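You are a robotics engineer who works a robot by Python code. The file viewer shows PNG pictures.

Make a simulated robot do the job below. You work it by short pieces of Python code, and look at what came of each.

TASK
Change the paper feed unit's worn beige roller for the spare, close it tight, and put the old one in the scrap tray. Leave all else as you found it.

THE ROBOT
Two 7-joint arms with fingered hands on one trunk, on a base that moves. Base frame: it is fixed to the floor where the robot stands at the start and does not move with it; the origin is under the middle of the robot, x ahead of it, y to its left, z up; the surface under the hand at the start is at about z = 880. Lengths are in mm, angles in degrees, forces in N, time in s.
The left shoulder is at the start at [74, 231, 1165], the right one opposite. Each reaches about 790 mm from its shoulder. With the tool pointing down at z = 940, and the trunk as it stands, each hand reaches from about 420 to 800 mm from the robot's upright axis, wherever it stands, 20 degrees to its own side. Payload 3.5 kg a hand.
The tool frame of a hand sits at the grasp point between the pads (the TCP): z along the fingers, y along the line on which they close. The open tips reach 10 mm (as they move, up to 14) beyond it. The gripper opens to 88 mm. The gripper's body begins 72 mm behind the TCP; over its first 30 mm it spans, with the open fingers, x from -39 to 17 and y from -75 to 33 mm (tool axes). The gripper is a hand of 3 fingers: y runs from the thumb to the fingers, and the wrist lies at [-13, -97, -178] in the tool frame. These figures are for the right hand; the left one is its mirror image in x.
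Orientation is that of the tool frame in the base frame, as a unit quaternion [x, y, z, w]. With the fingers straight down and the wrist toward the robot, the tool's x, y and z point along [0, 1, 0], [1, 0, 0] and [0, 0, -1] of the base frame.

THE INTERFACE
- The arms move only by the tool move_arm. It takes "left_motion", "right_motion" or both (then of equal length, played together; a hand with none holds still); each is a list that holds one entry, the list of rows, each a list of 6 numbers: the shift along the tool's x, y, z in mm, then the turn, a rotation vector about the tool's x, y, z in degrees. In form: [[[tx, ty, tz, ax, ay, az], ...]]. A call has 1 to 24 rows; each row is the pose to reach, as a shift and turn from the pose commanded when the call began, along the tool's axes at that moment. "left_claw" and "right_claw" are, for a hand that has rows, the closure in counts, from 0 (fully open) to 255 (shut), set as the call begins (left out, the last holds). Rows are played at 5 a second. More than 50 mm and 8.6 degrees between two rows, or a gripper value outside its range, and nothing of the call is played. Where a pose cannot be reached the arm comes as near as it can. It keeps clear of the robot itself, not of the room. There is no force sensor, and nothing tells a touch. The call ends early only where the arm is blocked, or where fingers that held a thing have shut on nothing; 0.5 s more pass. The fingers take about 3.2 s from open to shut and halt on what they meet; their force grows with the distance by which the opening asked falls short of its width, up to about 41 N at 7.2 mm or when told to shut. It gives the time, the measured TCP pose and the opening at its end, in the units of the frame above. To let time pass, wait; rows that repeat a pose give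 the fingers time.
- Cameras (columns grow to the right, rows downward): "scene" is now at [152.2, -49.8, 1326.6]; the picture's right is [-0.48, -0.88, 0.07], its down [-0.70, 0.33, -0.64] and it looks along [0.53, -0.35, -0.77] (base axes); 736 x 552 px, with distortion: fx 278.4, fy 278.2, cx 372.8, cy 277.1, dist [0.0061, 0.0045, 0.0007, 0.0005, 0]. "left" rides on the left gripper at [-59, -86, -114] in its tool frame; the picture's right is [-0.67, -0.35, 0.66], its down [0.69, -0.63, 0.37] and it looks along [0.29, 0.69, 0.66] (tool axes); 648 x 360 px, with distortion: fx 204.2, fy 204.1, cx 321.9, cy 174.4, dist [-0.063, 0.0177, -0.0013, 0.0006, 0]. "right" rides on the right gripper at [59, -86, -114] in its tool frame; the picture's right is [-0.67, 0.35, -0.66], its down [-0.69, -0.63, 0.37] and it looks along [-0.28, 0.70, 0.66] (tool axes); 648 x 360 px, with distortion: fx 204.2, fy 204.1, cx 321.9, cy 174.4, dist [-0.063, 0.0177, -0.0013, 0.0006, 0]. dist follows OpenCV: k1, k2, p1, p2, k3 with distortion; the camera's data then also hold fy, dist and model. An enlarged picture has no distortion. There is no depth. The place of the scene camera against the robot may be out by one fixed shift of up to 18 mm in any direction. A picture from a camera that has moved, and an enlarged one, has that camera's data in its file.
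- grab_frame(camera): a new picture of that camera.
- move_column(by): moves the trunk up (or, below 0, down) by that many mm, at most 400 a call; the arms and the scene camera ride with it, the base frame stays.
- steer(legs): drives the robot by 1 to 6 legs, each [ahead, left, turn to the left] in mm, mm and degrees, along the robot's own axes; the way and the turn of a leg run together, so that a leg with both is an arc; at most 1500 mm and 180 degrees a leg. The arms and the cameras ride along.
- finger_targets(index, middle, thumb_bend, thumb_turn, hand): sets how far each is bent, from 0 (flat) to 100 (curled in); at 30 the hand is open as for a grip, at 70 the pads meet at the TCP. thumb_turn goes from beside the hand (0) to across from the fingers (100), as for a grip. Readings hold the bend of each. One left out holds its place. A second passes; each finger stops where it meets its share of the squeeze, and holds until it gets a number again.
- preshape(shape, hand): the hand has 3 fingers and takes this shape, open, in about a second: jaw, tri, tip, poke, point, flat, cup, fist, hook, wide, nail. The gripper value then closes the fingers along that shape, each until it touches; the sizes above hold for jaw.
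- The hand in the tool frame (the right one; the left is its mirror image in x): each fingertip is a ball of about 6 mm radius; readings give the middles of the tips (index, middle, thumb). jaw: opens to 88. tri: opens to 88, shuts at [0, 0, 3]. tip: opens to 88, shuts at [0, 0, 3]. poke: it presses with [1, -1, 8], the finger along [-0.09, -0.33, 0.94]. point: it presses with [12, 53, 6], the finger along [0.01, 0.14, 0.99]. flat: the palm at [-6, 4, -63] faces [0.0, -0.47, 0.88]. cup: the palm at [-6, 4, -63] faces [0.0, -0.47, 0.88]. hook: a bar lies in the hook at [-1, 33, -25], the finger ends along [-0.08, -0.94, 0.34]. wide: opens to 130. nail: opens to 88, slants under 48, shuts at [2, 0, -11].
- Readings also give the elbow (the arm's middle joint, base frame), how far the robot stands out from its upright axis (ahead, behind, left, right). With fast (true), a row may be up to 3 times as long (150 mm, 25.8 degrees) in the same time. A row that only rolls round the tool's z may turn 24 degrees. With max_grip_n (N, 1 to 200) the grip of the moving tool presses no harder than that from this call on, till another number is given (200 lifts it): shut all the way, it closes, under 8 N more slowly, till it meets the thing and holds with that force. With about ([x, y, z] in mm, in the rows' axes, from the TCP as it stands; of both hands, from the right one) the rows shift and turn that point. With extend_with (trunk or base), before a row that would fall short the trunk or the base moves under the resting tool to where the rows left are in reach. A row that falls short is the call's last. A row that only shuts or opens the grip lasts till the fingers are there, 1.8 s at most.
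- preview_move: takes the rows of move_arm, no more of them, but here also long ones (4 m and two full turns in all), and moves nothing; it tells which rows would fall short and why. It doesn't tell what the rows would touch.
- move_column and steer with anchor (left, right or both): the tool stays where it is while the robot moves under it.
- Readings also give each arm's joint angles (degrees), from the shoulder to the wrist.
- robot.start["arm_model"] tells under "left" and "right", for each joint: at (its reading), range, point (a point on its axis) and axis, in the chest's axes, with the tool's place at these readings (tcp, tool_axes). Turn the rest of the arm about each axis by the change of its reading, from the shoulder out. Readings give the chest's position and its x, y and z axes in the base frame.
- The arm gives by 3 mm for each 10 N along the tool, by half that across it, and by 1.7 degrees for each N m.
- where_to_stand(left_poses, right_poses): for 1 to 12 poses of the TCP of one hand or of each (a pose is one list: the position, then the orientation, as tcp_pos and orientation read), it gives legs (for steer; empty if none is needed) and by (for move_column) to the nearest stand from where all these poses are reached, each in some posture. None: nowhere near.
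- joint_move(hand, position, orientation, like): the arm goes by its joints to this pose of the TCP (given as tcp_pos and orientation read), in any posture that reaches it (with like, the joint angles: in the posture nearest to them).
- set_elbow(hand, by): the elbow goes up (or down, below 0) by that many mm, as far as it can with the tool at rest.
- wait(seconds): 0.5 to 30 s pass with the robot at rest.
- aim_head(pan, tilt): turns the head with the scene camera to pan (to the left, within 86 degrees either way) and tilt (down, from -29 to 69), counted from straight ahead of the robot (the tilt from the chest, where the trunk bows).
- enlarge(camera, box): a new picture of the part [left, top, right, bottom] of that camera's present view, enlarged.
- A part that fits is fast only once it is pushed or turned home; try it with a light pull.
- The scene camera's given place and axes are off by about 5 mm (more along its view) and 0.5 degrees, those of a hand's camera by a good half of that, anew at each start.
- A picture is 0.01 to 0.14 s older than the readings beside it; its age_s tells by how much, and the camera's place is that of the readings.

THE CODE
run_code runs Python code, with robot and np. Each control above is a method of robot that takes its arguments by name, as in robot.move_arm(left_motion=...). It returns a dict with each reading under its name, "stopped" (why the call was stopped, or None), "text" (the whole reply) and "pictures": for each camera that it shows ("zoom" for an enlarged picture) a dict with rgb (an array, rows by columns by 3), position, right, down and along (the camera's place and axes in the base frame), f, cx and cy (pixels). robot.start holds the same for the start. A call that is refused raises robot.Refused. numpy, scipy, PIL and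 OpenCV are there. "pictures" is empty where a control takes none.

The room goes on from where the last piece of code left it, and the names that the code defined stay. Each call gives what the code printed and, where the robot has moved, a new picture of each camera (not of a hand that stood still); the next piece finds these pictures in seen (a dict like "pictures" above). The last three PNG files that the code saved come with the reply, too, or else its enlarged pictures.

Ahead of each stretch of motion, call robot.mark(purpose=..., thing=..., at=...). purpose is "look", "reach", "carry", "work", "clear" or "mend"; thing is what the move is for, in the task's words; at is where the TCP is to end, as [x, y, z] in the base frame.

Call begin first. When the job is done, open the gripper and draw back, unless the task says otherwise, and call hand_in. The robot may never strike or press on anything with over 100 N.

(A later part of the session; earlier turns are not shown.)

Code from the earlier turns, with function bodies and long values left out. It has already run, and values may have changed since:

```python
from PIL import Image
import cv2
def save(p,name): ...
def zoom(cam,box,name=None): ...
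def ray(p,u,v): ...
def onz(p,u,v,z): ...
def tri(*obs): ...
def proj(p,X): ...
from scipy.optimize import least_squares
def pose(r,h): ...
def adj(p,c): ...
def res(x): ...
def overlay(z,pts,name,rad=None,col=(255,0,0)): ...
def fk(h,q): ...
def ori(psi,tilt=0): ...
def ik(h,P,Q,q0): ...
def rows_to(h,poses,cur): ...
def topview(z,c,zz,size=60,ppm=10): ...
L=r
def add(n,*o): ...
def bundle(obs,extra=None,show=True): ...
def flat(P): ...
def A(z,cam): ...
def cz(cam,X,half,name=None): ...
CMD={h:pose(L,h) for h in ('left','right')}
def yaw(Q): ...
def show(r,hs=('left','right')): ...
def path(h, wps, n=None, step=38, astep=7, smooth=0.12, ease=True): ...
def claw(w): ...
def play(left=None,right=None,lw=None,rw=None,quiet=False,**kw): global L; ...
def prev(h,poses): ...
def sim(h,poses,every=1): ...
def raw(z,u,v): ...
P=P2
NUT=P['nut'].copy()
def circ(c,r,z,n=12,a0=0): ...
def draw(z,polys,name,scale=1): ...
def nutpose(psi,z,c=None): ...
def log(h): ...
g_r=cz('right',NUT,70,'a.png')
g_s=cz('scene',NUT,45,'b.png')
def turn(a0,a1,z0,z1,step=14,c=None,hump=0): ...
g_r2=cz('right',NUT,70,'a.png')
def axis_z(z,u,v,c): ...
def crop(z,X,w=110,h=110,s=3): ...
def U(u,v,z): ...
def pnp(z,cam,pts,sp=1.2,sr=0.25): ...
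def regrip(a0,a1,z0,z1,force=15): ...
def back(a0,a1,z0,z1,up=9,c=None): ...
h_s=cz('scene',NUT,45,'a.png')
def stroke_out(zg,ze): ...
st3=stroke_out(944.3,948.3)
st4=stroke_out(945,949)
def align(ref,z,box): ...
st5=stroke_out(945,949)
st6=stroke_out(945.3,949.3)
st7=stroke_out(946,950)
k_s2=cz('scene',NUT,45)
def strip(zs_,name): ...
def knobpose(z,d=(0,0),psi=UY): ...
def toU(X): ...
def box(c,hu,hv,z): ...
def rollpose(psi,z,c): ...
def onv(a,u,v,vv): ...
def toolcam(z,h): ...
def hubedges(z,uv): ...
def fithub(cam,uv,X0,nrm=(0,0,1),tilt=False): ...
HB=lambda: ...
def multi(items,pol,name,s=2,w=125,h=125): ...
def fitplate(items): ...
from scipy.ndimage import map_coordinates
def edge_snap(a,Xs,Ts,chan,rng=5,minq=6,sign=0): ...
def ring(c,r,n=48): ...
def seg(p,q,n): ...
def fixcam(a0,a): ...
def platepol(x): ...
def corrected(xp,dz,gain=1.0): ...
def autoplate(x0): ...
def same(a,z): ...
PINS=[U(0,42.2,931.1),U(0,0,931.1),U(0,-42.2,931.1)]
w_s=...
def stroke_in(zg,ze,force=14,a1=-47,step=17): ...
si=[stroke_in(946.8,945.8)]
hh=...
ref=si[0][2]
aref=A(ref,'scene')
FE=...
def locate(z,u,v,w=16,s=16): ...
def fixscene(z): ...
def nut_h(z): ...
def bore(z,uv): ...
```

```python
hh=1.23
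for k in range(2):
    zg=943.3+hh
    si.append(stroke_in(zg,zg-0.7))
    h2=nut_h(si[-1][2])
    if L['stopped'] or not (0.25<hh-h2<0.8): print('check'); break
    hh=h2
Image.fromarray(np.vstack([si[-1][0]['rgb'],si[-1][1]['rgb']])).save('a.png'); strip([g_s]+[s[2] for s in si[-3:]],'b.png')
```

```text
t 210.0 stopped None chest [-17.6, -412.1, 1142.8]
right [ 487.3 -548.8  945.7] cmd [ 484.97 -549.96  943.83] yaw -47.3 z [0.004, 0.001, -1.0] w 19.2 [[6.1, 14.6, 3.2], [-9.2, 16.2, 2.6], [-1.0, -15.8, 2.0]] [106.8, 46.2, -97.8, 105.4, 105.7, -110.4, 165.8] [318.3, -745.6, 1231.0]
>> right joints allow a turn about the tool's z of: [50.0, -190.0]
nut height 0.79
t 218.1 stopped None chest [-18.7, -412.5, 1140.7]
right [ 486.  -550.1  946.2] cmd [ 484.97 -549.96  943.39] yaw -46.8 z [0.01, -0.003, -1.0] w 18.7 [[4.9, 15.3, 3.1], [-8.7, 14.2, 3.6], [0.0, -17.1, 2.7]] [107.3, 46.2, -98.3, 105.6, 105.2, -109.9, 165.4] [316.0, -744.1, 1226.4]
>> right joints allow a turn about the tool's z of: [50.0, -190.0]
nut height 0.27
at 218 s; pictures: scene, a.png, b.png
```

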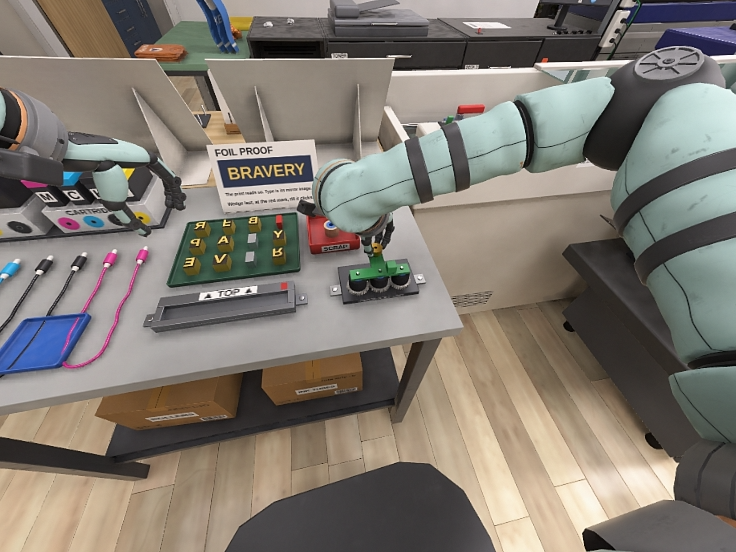

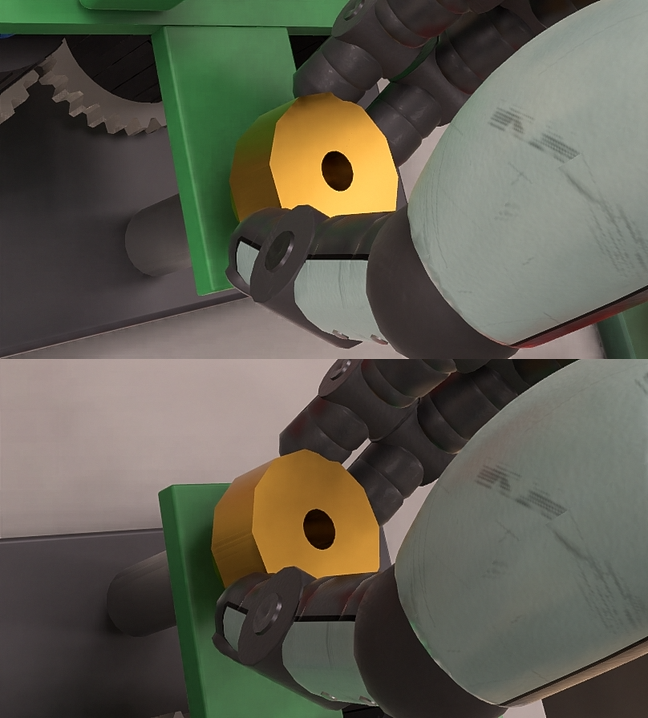

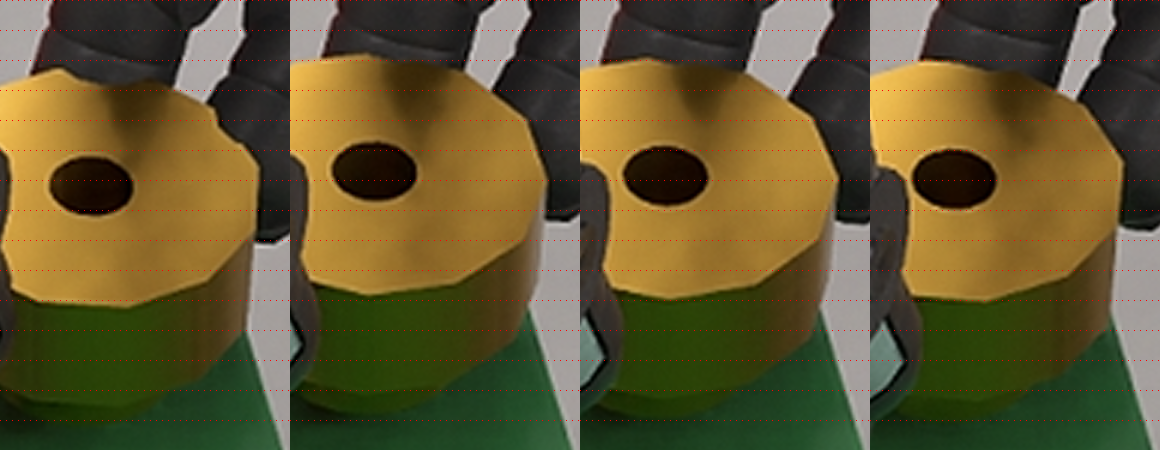

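```python
def phase(z,psi):
    c=toolcam(z,'right'); uv=proj(c,[0,-1.5,-1.5])[0]
    u,v=np.round(uv).astype(int); im=z['rgb'][v-45:v+45,u-45:u+45].astype(float)
    m=cv2.morphologyEx(((im[...,0]<100)&(im[...,2]<22)).astype(np.uint8),cv2.MORPH_OPEN,np.ones((5,5),np.uint8))
    n,lab,st,cen=cv2.connectedComponentsWithStats(m); k=1+st[1:,4].argmax(); X=onz(c,cen[k,0]+u-45,cen[k,1]+v-45,-2.0)
    ppm=12; n=400; g=(np.arange(n)-n/2)/ppm; Yg,Xg=np.meshgrid(-g,-g)
    Wp=X+ori(psi).inv().apply(np.c_[Xg.ravel(),Yg.ravel(),np.zeros(n*n)]); Pp=proj(c,Wp).astype(np.float32)
    tv=cv2.remap(z['rgb'],Pp[:,0].reshape(n,n),Pp[:,1].reshape(n,n),cv2.INTER_CUBIC)
    f=cv2.GaussianBlur(tv.astype(float),(0,0),1.2); ch=f[...,0]-f[...,2]; t=np.radians(np.arange(0,360,1.)); best=(-1e9,0,0)
    for ph in np.arange(0,30,1.):
        rr=1/np.cos(np.radians((np.degrees(t)-ph)%30-15))
        for ap in np.arange(12.6,13.5,0.1):
          for dx in (-0.2,0,0.2):
           for dy in (-0.2,0,0.2):
            s=lambda r: map_coordinates(ch,[n/2-ppm*(dx+r*np.cos(t)),n/2-ppm*(dy+r*np.sin(t))],order=1)
            sc_=np.sqrt(np.clip(s(ap*rr-0.15)-s(ap*rr+0.15),0,None)).sum()
            if sc_>best[0]: best=(sc_,ph,ap)
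    ph,ap=best[1:]; tt=np.radians(ph+30*np.arange(12)); r=ap/np.cos(np.radians(15))
    for a in tt: cv2.line(tv,(int(n/2-ppm*(r+0.3)*np.sin(a)),int(n/2-ppm*(r+0.3)*np.cos(a))),(int(n/2-ppm*(r+2)*np.sin(a)),int(n/2-ppm*(r+2)*np.cos(a))),(255,0,0),1,cv2.LINE_AA)
    return ph,tv
tv=[]
for z,ps in ((g_r,-49),(g_r2,-4),(si[-1][1],-47)):
    ph,t_=phase(z,ps); tv.append(t_); print(ps,ph)
play(right=[CMD['right']],rw=38,quiet=True)
play(right=back(-47,131,943.4,943.4,up=9),quiet=True)
play(right=[CMD['right']],rw=0,max_grip_n=32,quiet=True)
ph,t_=phase(cz('right',NUT,70),131); tv.append(t_); print(131,ph)
play(right=turn(131,56,943.4,943.2,step=14))
ph,t_=phase(cz('right',NUT,70),56); tv.append(t_); print(56,ph)
f_s=cz('scene',NUT,45,'b.png'); print(nut_h(f_s))
Image.fromarray(np.vstack([np.hstack(tv[:3]),np.hstack(tv[3:]+[tv[0]*0])])).save('a.png')
```

```text
-49 28.0
-4 15.0
-47 25.0
131 27.0
t 225.1 stopped None chest [-18.2, -414.4, 1141.9]
right [ 484.5 -553.1  944.1] cmd [ 483.14 -550.58  943.2 ] yaw 56.2 z [-0.002, 0.001, -1.0] w 16.1 [[3.1, 17.3, 3.2], [-9.6, 14.0, 2.7], [1.8, -14.1, 1.5]] [85.4, 67.3, -77.8, 105.8, 105.5, -50.3, 13.1] [256.6, -858.0, 1171.1]
>> right joints allow a turn about the tool's z of: [150.0, -90.0]
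56 5.0
0.0841023406981094
at 225 s; pictures: scene, right, b.png, a.png
```

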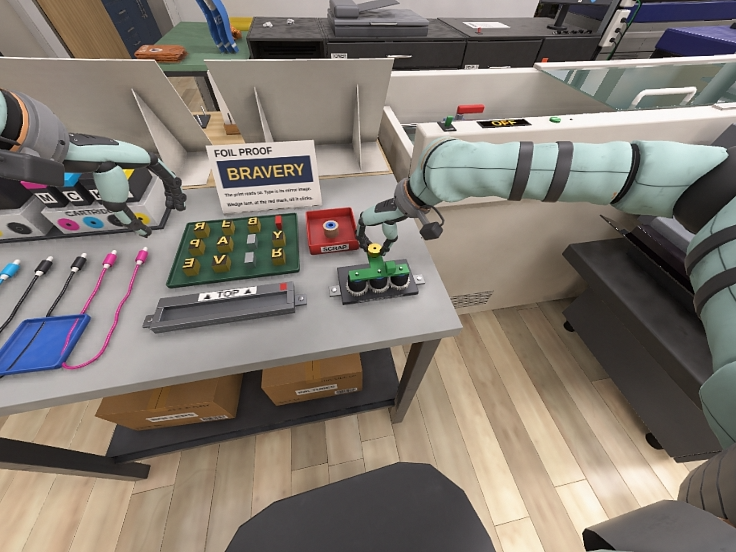

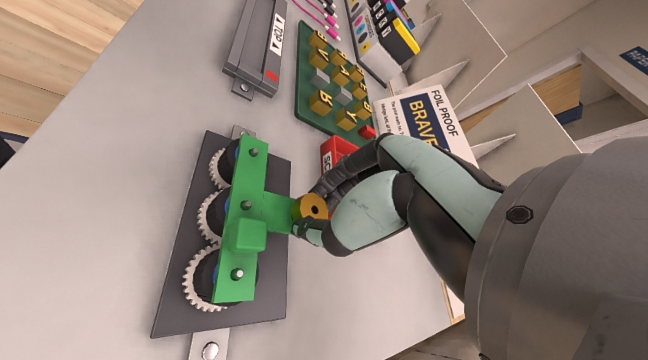

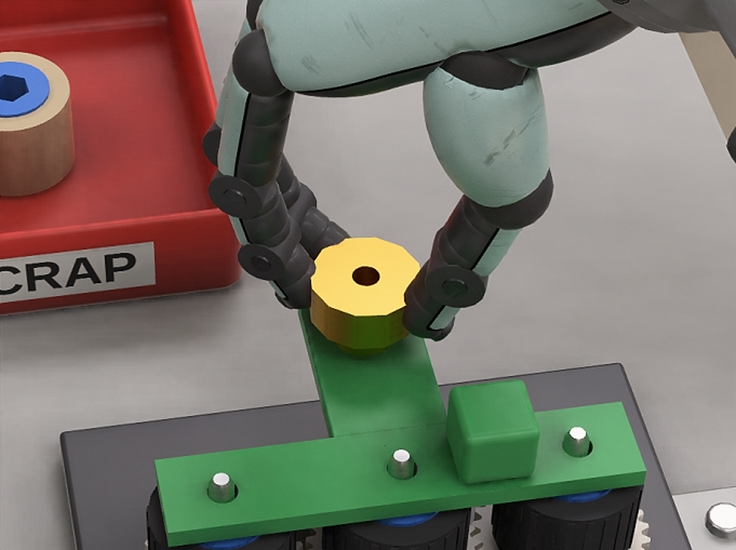

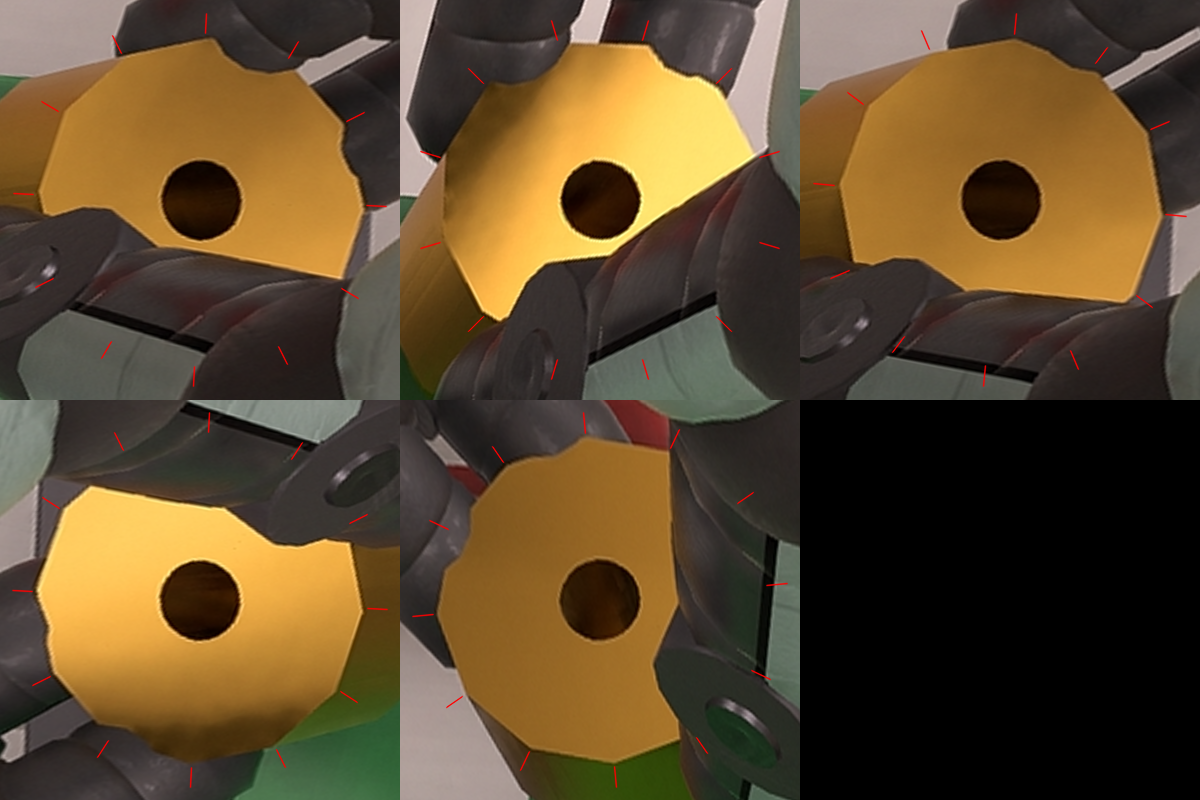

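```python
psi=56; last=ph; tv=[]; stall=0
for k in range(6):
    play(right=[nutpose(psi-6,943.2),nutpose(psi-12,943.2)],quiet=True); psi-=12
    ya=yaw(pose(L,'right')[1]); ph,t_=phase(cz('right',NUT,70),ya); tv.append(t_)
    d=(ph-last+21)%30-21; last=ph
    print(psi,round(ya,1),'phase',ph,'step',d,L['right_grip_width'],L['right_fingertips'],L['stopped'])
    stall=stall+1 if d>-4 else 0
    if stall>=2 or L['stopped']: break
while len(tv)%3: tv.append(tv[0]*0)
Image.fromarray(np.vstack([np.hstack(tv[i:i+3]) for i in range(0,len(tv),3)])).save('a.png')
f_s=cz('scene',NUT,45,'b.png'); f_l=cz('left',NUT,55,'c.png')
```

```text
44 44.3 phase 26.0 step -9.0 15.8 [[2.1, 16.2, 2.8], [-9.6, 14.0, 2.7], [0.5, -14.3, 1.6]] None
32 31.9 phase 14.0 step -12.0 15.6 [[2.1, 16.2, 2.8], [-9.6, 14.0, 2.7], [0.5, -14.3, 1.6]] None
20 20.1 phase 7.0 step -7.0 15.3 [[4.5, 16.6, 2.7], [-9.6, 14.0, 2.7], [-1.7, -13.8, 2.3]] None
8 8.1 phase 0.0 step -7.0 14.5 [[4.2, 14.3, 3.1], [-9.6, 14.0, 2.7], [-4.6, -14.8, 2.0]] None
-4 -3.6 phase 25.0 step -5.0 14.5 [[6.3, 14.2, 3.3], [-8.7, 14.3, 2.6], [-4.4, -14.4, 2.2]] None
-16 -15.4 phase 15.0 step -10.0 14.6 [[6.3, 14.2, 3.3], [-9.0, 15.3, 3.0], [-4.4, -14.4, 2.2]] None
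at 230 s; pictures: scene, right, a.png, b.png, c.png
```

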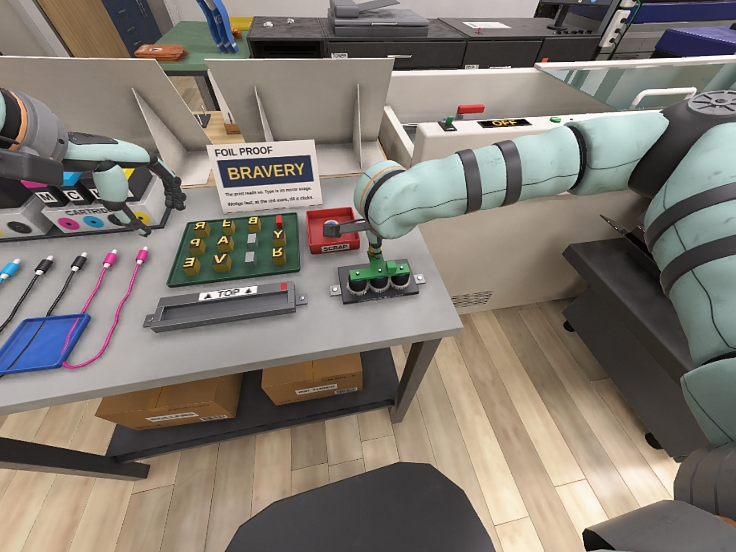

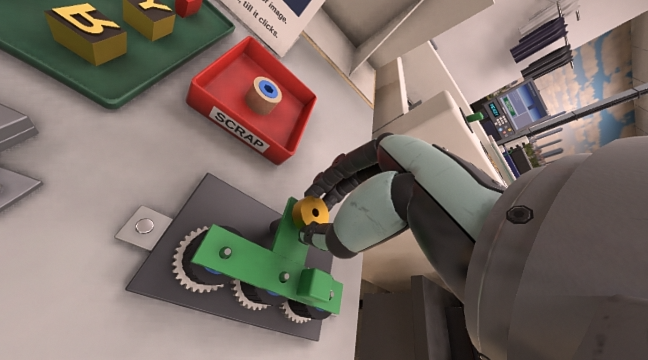

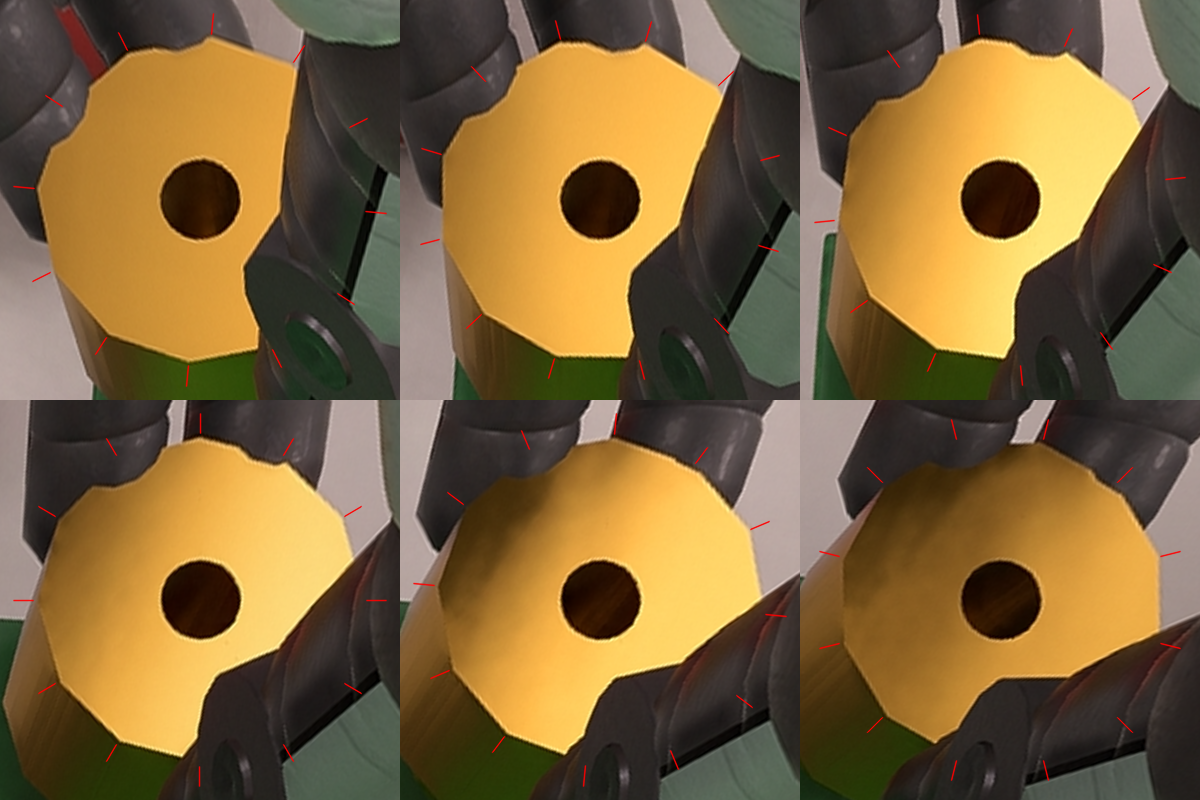

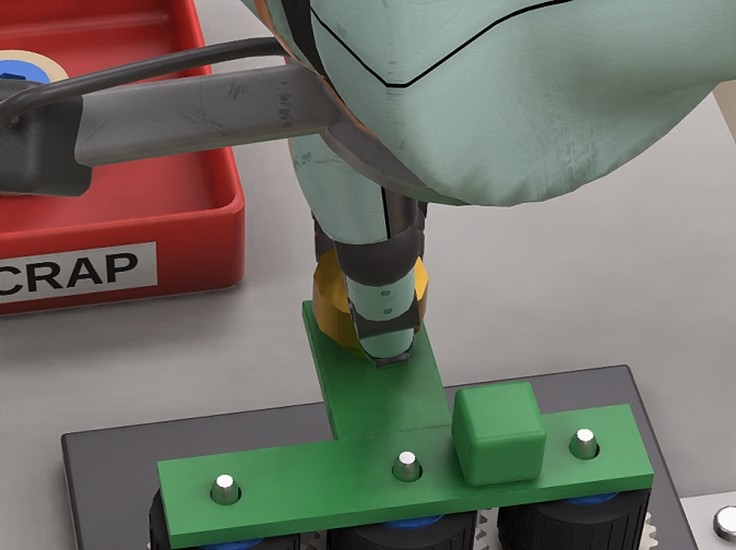

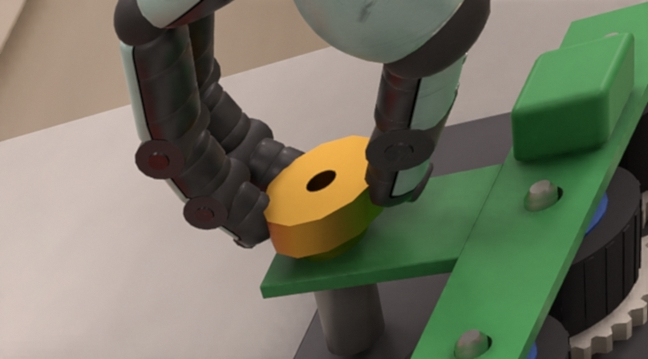

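```python
tv=[]; stall=0
for k in range(3):
    play(right=[nutpose(psi-5,943.1),nutpose(psi-10,943.1)],quiet=True); psi-=10
    ya=yaw(pose(L,'right')[1]); ph,t_=phase(cz('right',NUT,70),ya); tv.append(t_)
    d=(ph-last+21)%30-21; last=ph
    print(psi,round(ya,1),'phase',ph,'step',d,L['right_grip_width'],L['right_fingertips'],L['stopped'])
    stall=stall+1 if d>-3 else 0
    if stall>=2 or L['stopped']: break
Image.fromarray(np.hstack(tv)).save('a.png')
f_s=cz('scene',NUT,45,'b.png'); f_l=cz('left',NUT,55,'c.png'); print(nut_h(f_s))
```

```text
-26 -25.5 phase 5.0 step -10.0 14.4 [[6.3, 14.2, 3.3], [-6.8, 14.9, 3.0], [-3.5, -14.0, 2.5]] None
-36 -35.5 phase 25.0 step -10.0 14.8 [[6.3, 14.2, 3.3], [-7.5, 14.0, 3.0], [-3.2, -17.2, 1.5]] None
-46 -45.3 phase 19.0 step -6.0 14.7 [[6.3, 14.2, 3.3], [-7.5, 14.0, 3.0], [-4.1, -14.7, 1.6]] None
0.27547294798569055
at 232 s; pictures: scene, right, a.png, b.png, c.png
```

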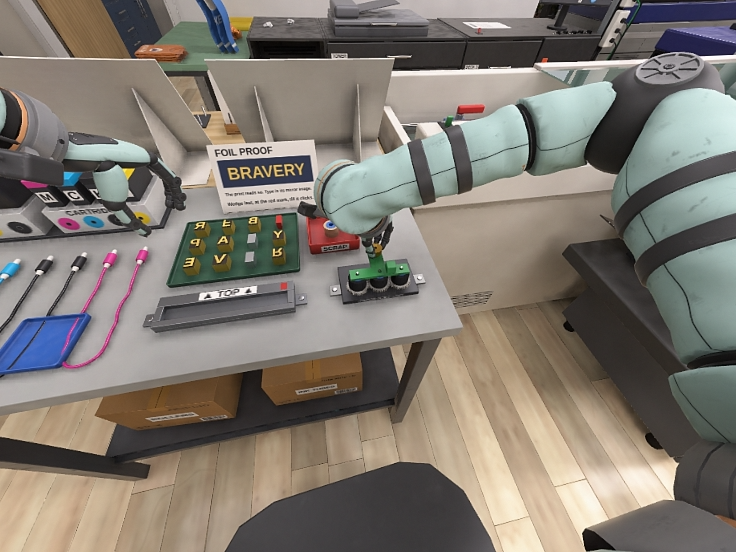

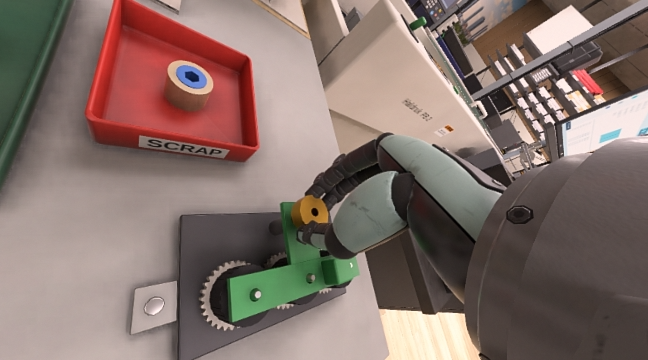

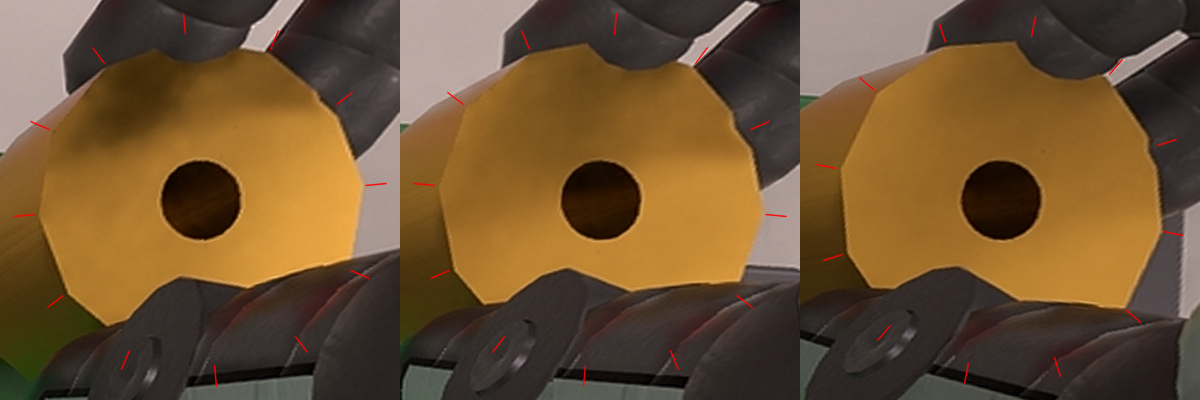

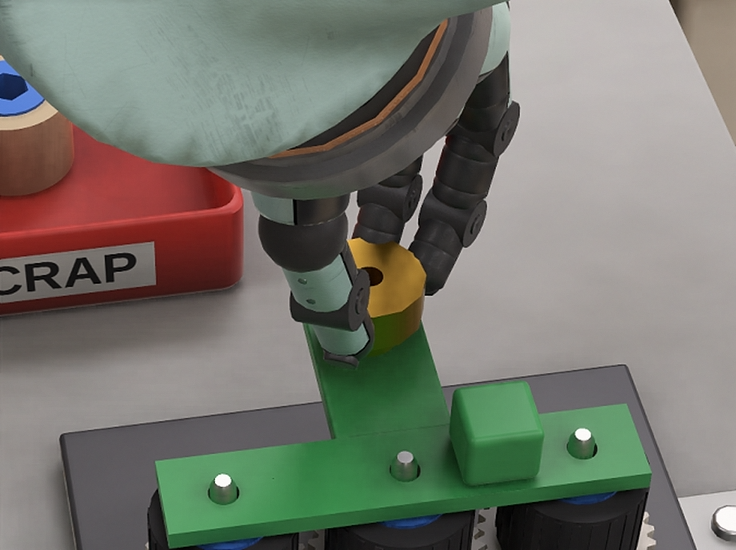

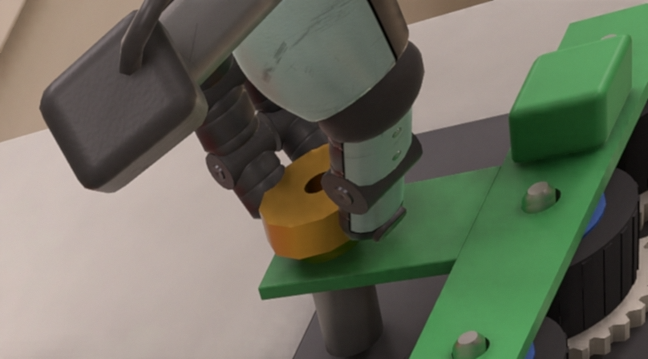

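```python
play(right=[CMD['right']],rw=38)
ya=yaw(pose(L,'right')[1]); f_r=cz('right',NUT,70); ph,t_=phase(f_r,ya); print(ph); Image.fromarray(t_).save('a.png')
f_s=cz('scene',NUT,45,'b.png'); f_l=cz('left',NUT,55,'c.png'); print(nut_h(f_s))
FE2=[(PINS[0],7),(PINS[2],7),(P['baseFL'],16),(P['baseFR'],16),(np.array([556,-505,895.]),16),(P['boltUR']+[0,4,0],12)]
def nut_h2(z):
    X=np.array([f for f,w in FE2]); uv=proj(aref,X); uv=np.array([p+locate(z,*p,w=w) for p,(f,w) in zip(uv,FE2)]); a=A(z,'scene')
    s=least_squares(lambda c: np.r_[(proj(adj(a,c),X)-uv).ravel()/0.4,c[:3]/1.2,c[3:]/0.2],np.zeros(6),loss='soft_l1'); a=adj(a,s.x)
    return axis_z(a,*bore(z,proj(a,NUT+[0,0,0.5])[0]),NUT)-np.r_[NUT[:2],946]
for z in (g_s,h_s,si[-2][2],si[-1][2],f_s): print(nut_h2(z))
```

```text
t 233.7 stopped None chest [-16.8, -413.6, 1142.2]
right [ 487.1 -551.4  945.4] cmd [ 484.95 -549.95  943.1 ] yaw -46.0 z [0.008, 0.001, -1.0] w 39.0 [[4.5, 25.0, 3.1], [-9.0, 25.5, 3.4], [0.1, -27.2, 1.4]] [106.4, 46.7, -97.4, 106.1, 104.4, -110.0, 164.7] [318.4, -746.4, 1227.0]
>> right joints allow a turn about the tool's z of: [50.0, -190.0]
20.0
-0.05208711243085418
[-0.03 -0.1   0.09]
[-0.  -0.   0.6]
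[-0.04 -0.11  0.8 ]
[-0.02 -0.07  0.25]
[-0.02 -0.06 -0.02]
at 234 s; pictures: scene, right, a.png, b.png, c.png
```

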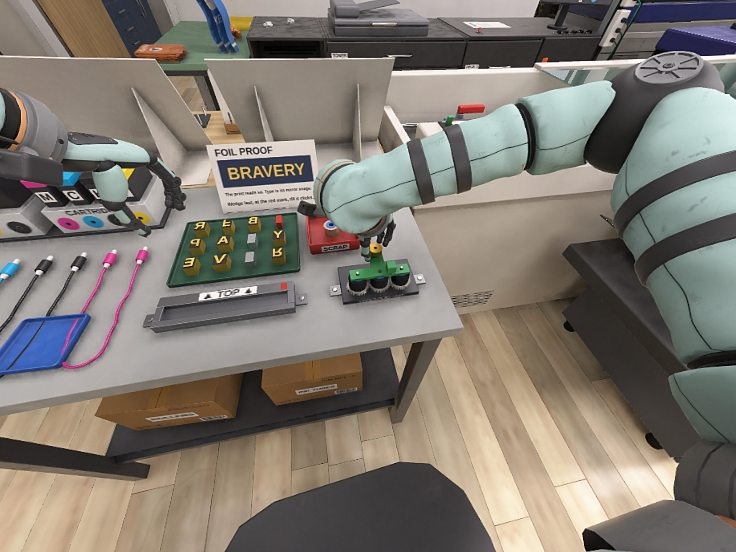

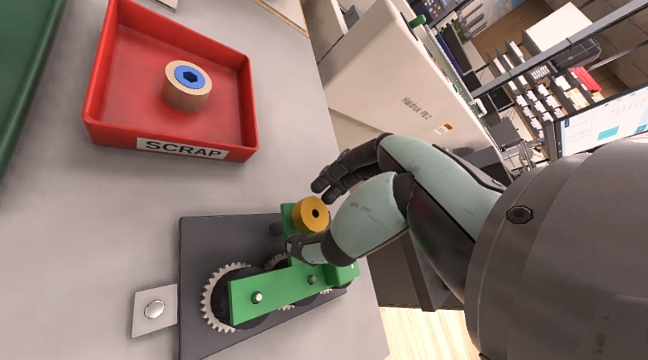

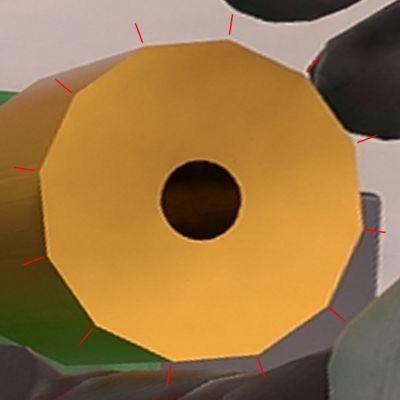

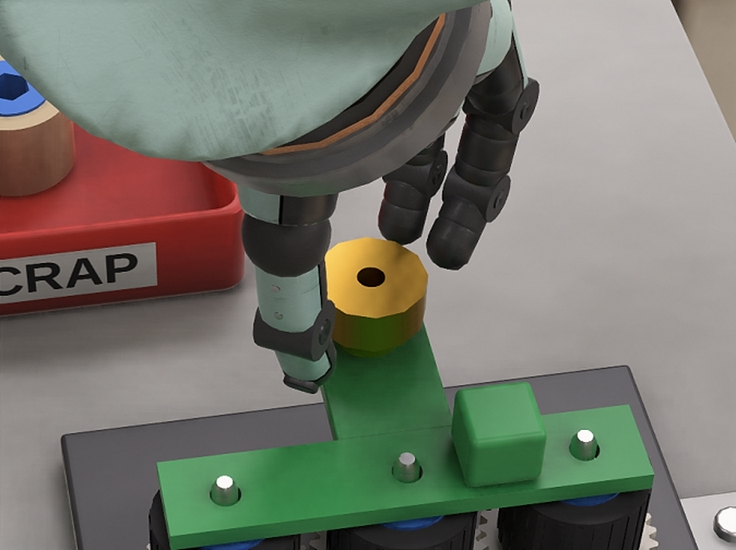

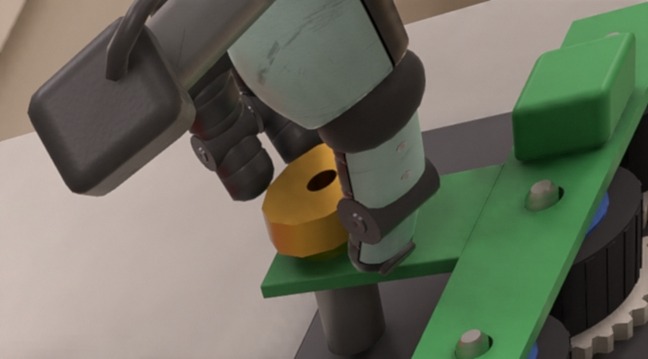

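```python
psi=65; last=ph
play(right=back(-46,psi,943.1,943.0,up=9),quiet=True)
play(right=[CMD['right']],rw=0,max_grip_n=32,quiet=True)
ya=yaw(pose(L,'right')[1]); last,t_=phase(cz('right',NUT,70),ya); tv=[t_]; stall=0; print(last,L['right_fingertips'])
for k in range(5):
    play(right=[nutpose(psi-6,943),nutpose(psi-12,943)],quiet=True); psi-=12
    ya=yaw(pose(L,'right')[1]); ph,t_=phase(cz('right',NUT,70),ya); tv.append(t_)
    d=(ph-last+21)%30-21; last=ph
    print(psi,round(ya,1),'phase',ph,'step',d,L['right_grip_width'],L['right_fingertips'],L['stopped'])
    stall=stall+1 if d>-3 else 0
    if (stall>=2 and k>=2) or L['stopped']: break
while len(tv)%3: tv.append(tv[0]*0)
Image.fromarray(np.vstack([np.hstack(tv[i:i+3]) for i in range(0,len(tv),3)])).save('a.png')
f_s=cz('scene',NUT,45,'b.png'); f_l=cz('left',NUT,55,'c.png')
```

```text
20.0 [[4.2, 15.6, 2.5], [-9.8, 13.5, 3.0], [-0.5, -14.7, 2.9]]
53 52.7 phase 20.0 step 0.0 13.9 [[9.7, 15.8, 2.5], [-11.3, 10.6, 2.3], [-1.5, -13.3, 2.1]] None
41 41.2 phase 20.0 step 0.0 13.2 [[8.2, 14.7, 2.7], [-8.8, 13.0, 2.7], [-3.3, -12.3, 2.0]] None
29 29.7 phase 19.0 step -1.0 12.8 [[5.9, 14.7, 2.4], [-9.9, 12.9, 3.1], [-8.5, -13.5, 0.8]] None
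at 240 s; pictures: scene, right, a.png, b.png, c.png
```

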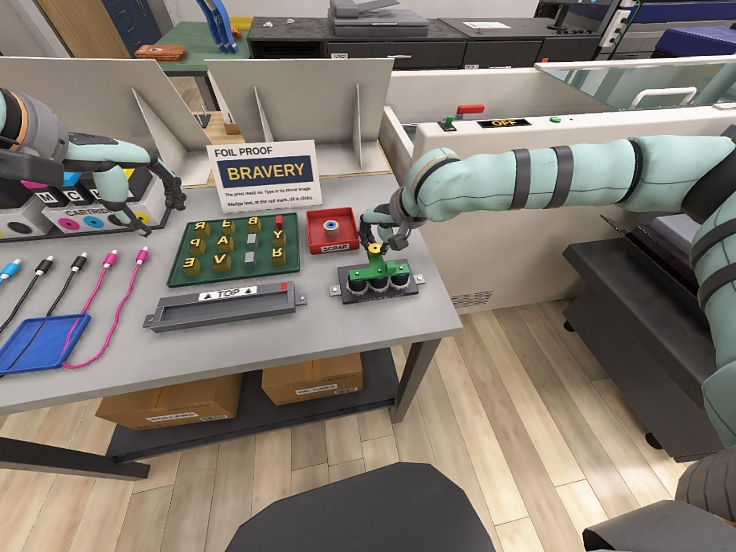

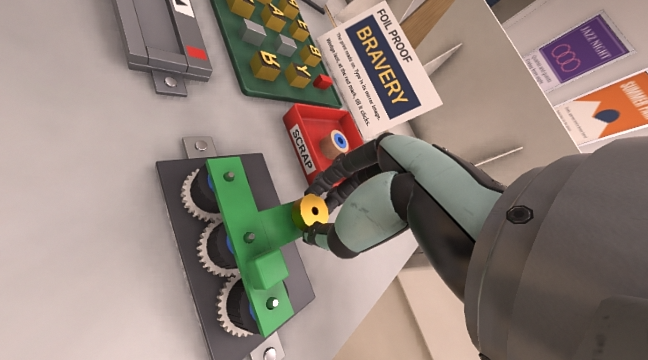

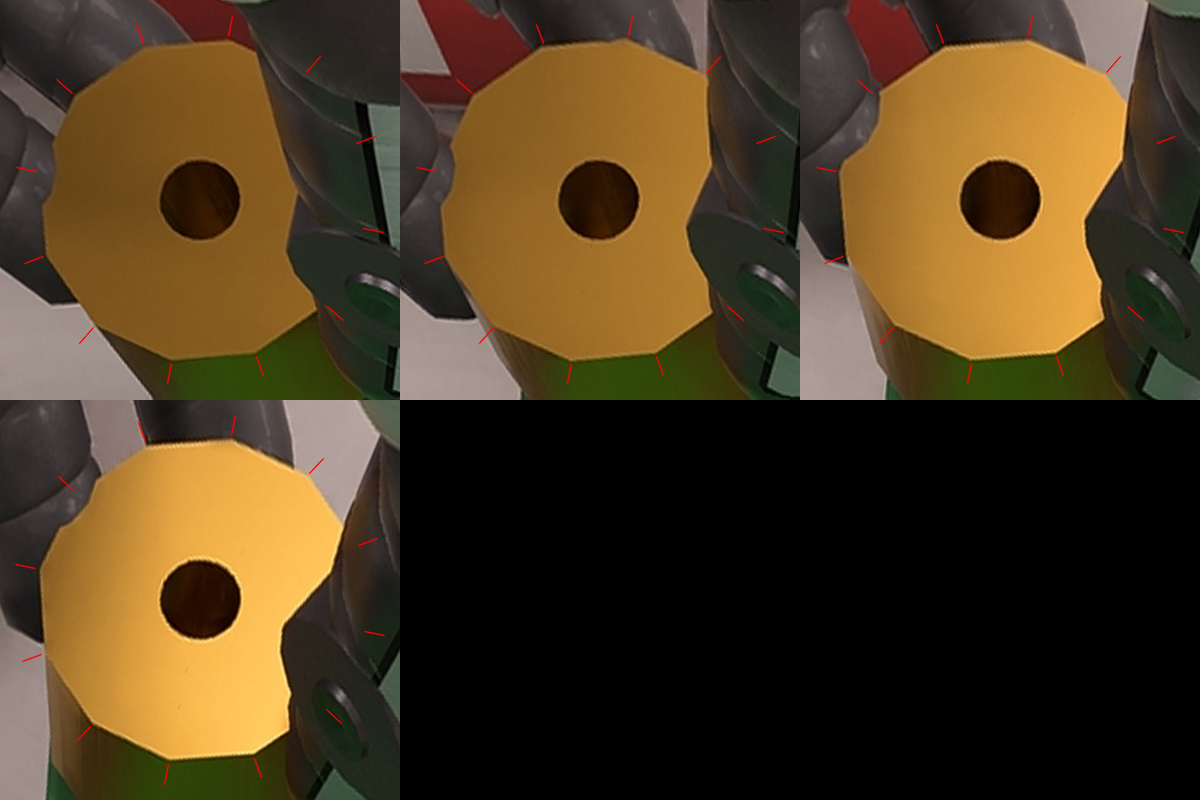

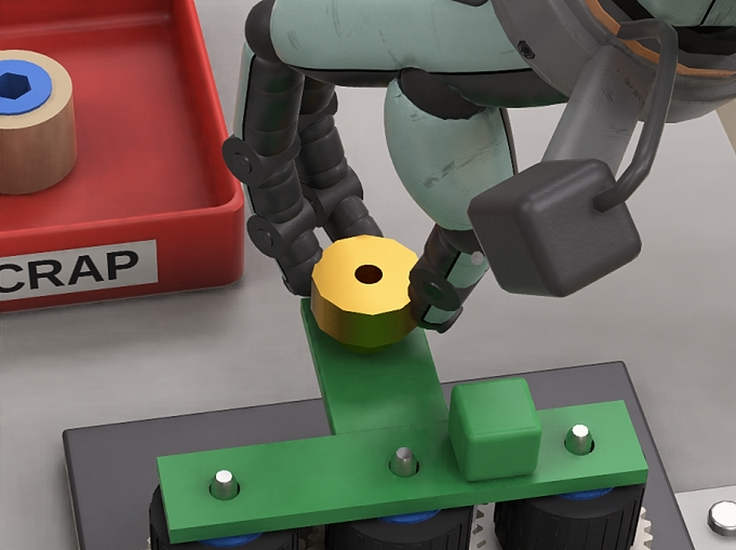

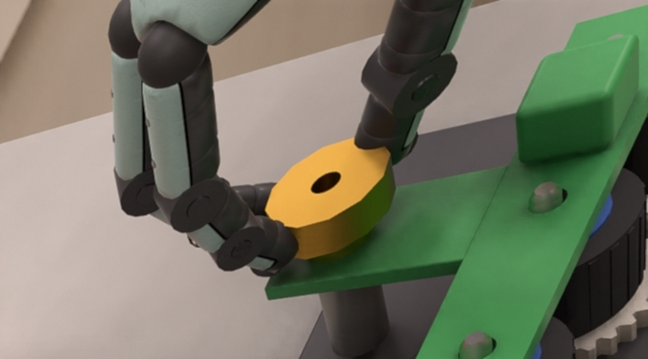

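```python
END=(np.array([430,-720,1090.]),ori(25))
robot.mark(purpose='clear',thing='thumb nut of the paper feed unit',at=list(END[0]))
play(right=[CMD['right']],rw=36,quiet=True)
play(right=[nutpose(29,950),nutpose(29,968)],quiet=True)
play(right=path('right',[(np.array([478,-570,1015.]),ori(28)),END]),rw=88,left=[CMD['left']],lw=88)
e_s=cz('scene',NUT,45); print(nut_h2(e_s))
e1=cz('scene',U(60,20,905),75,'a.png'); e2=cz('left',U(10,0,915),75,'b.png'); e3=zoom('scene',[0,140,330,390],'c.png')
```

```text
t 244.8 stopped None chest [-17.8, -414.7, 1143.1]
left [ 468.8 -254.  1086.8] cmd [ 470. -255. 1085.] yaw -29.9 z [0.001, -0.002, -1.0] w 82.3 [[-4.6, 46.1, 3.1], [9.6, 50.1, 3.4], [0.3, -49.4, 0.9]] [108.7, 78.5, -82.3, 115.5, -108.2, 66.7, -162.0] [221.9, 38.2, 1264.0]
right [ 432.5 -722.5 1091.9] cmd [ 430. -720. 1090.] yaw 25.2 z [0.007, 0.003, -1.0] w 82.1 [[4.5, 47.5, 2.7], [-9.7, 49.9, 3.3], [-1.5, -49.9, 1.7]] [96.3, 102.1, -73.7, 118.2, 119.0, -65.7, 33.3] [104.3, -927.8, 1249.8]
>> left joints allow a turn about the tool's z of: [0.0, -360.0]
>> right joints allow a turn about the tool's z of: [120.0, -60.0]
[-0.   -0.01  0.01]
at 245 s; pictures: scene, right, left, a.png, b.png, c.png
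```

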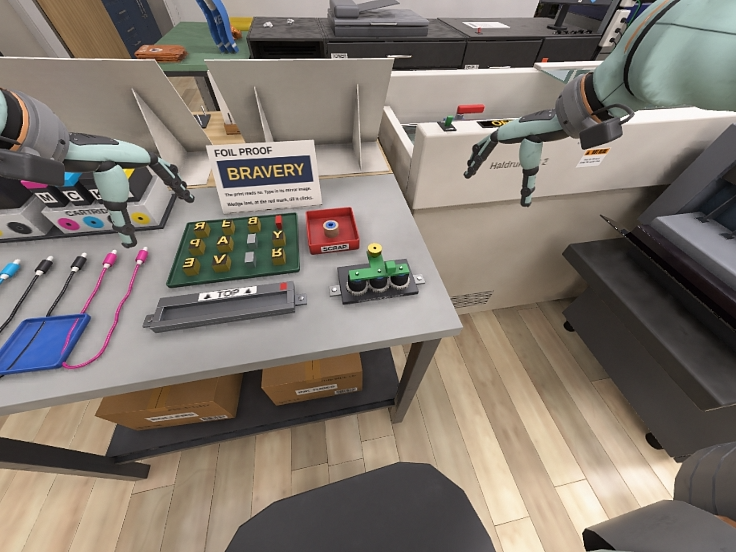

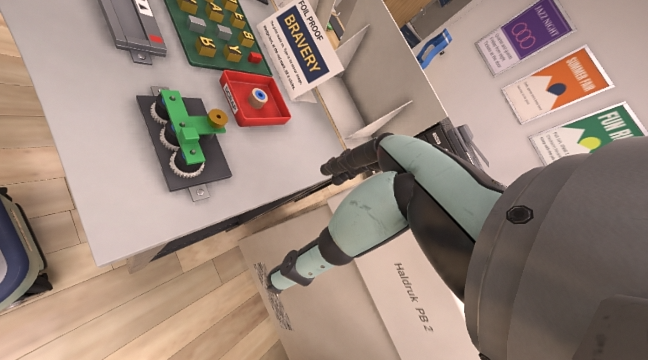

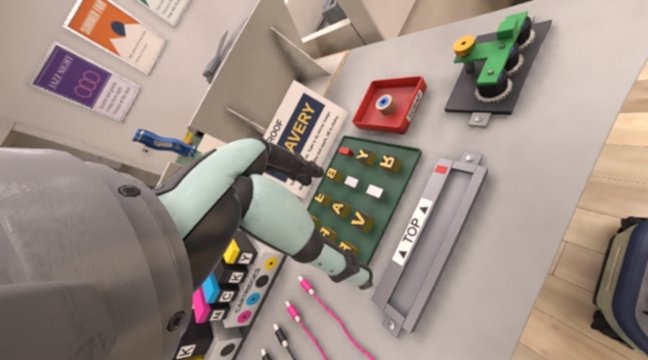

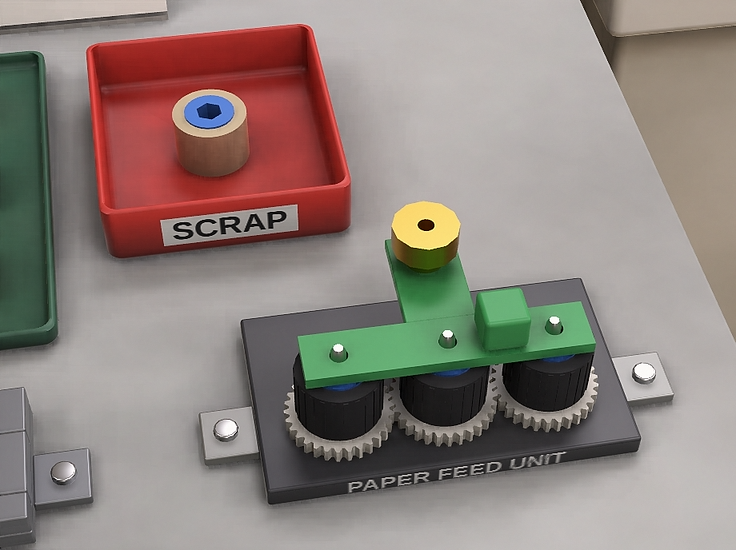

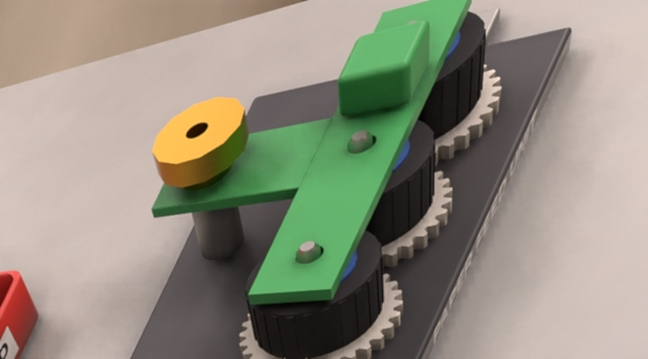

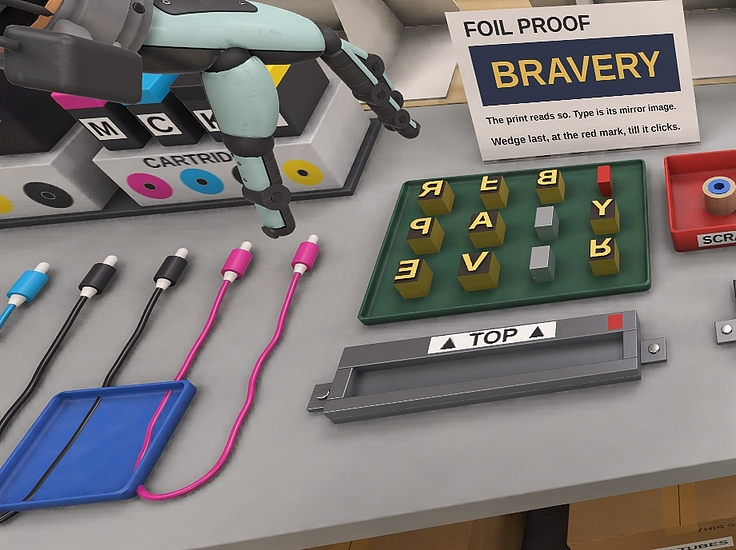

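Request:
hand_in()

```text
Handed in.
```

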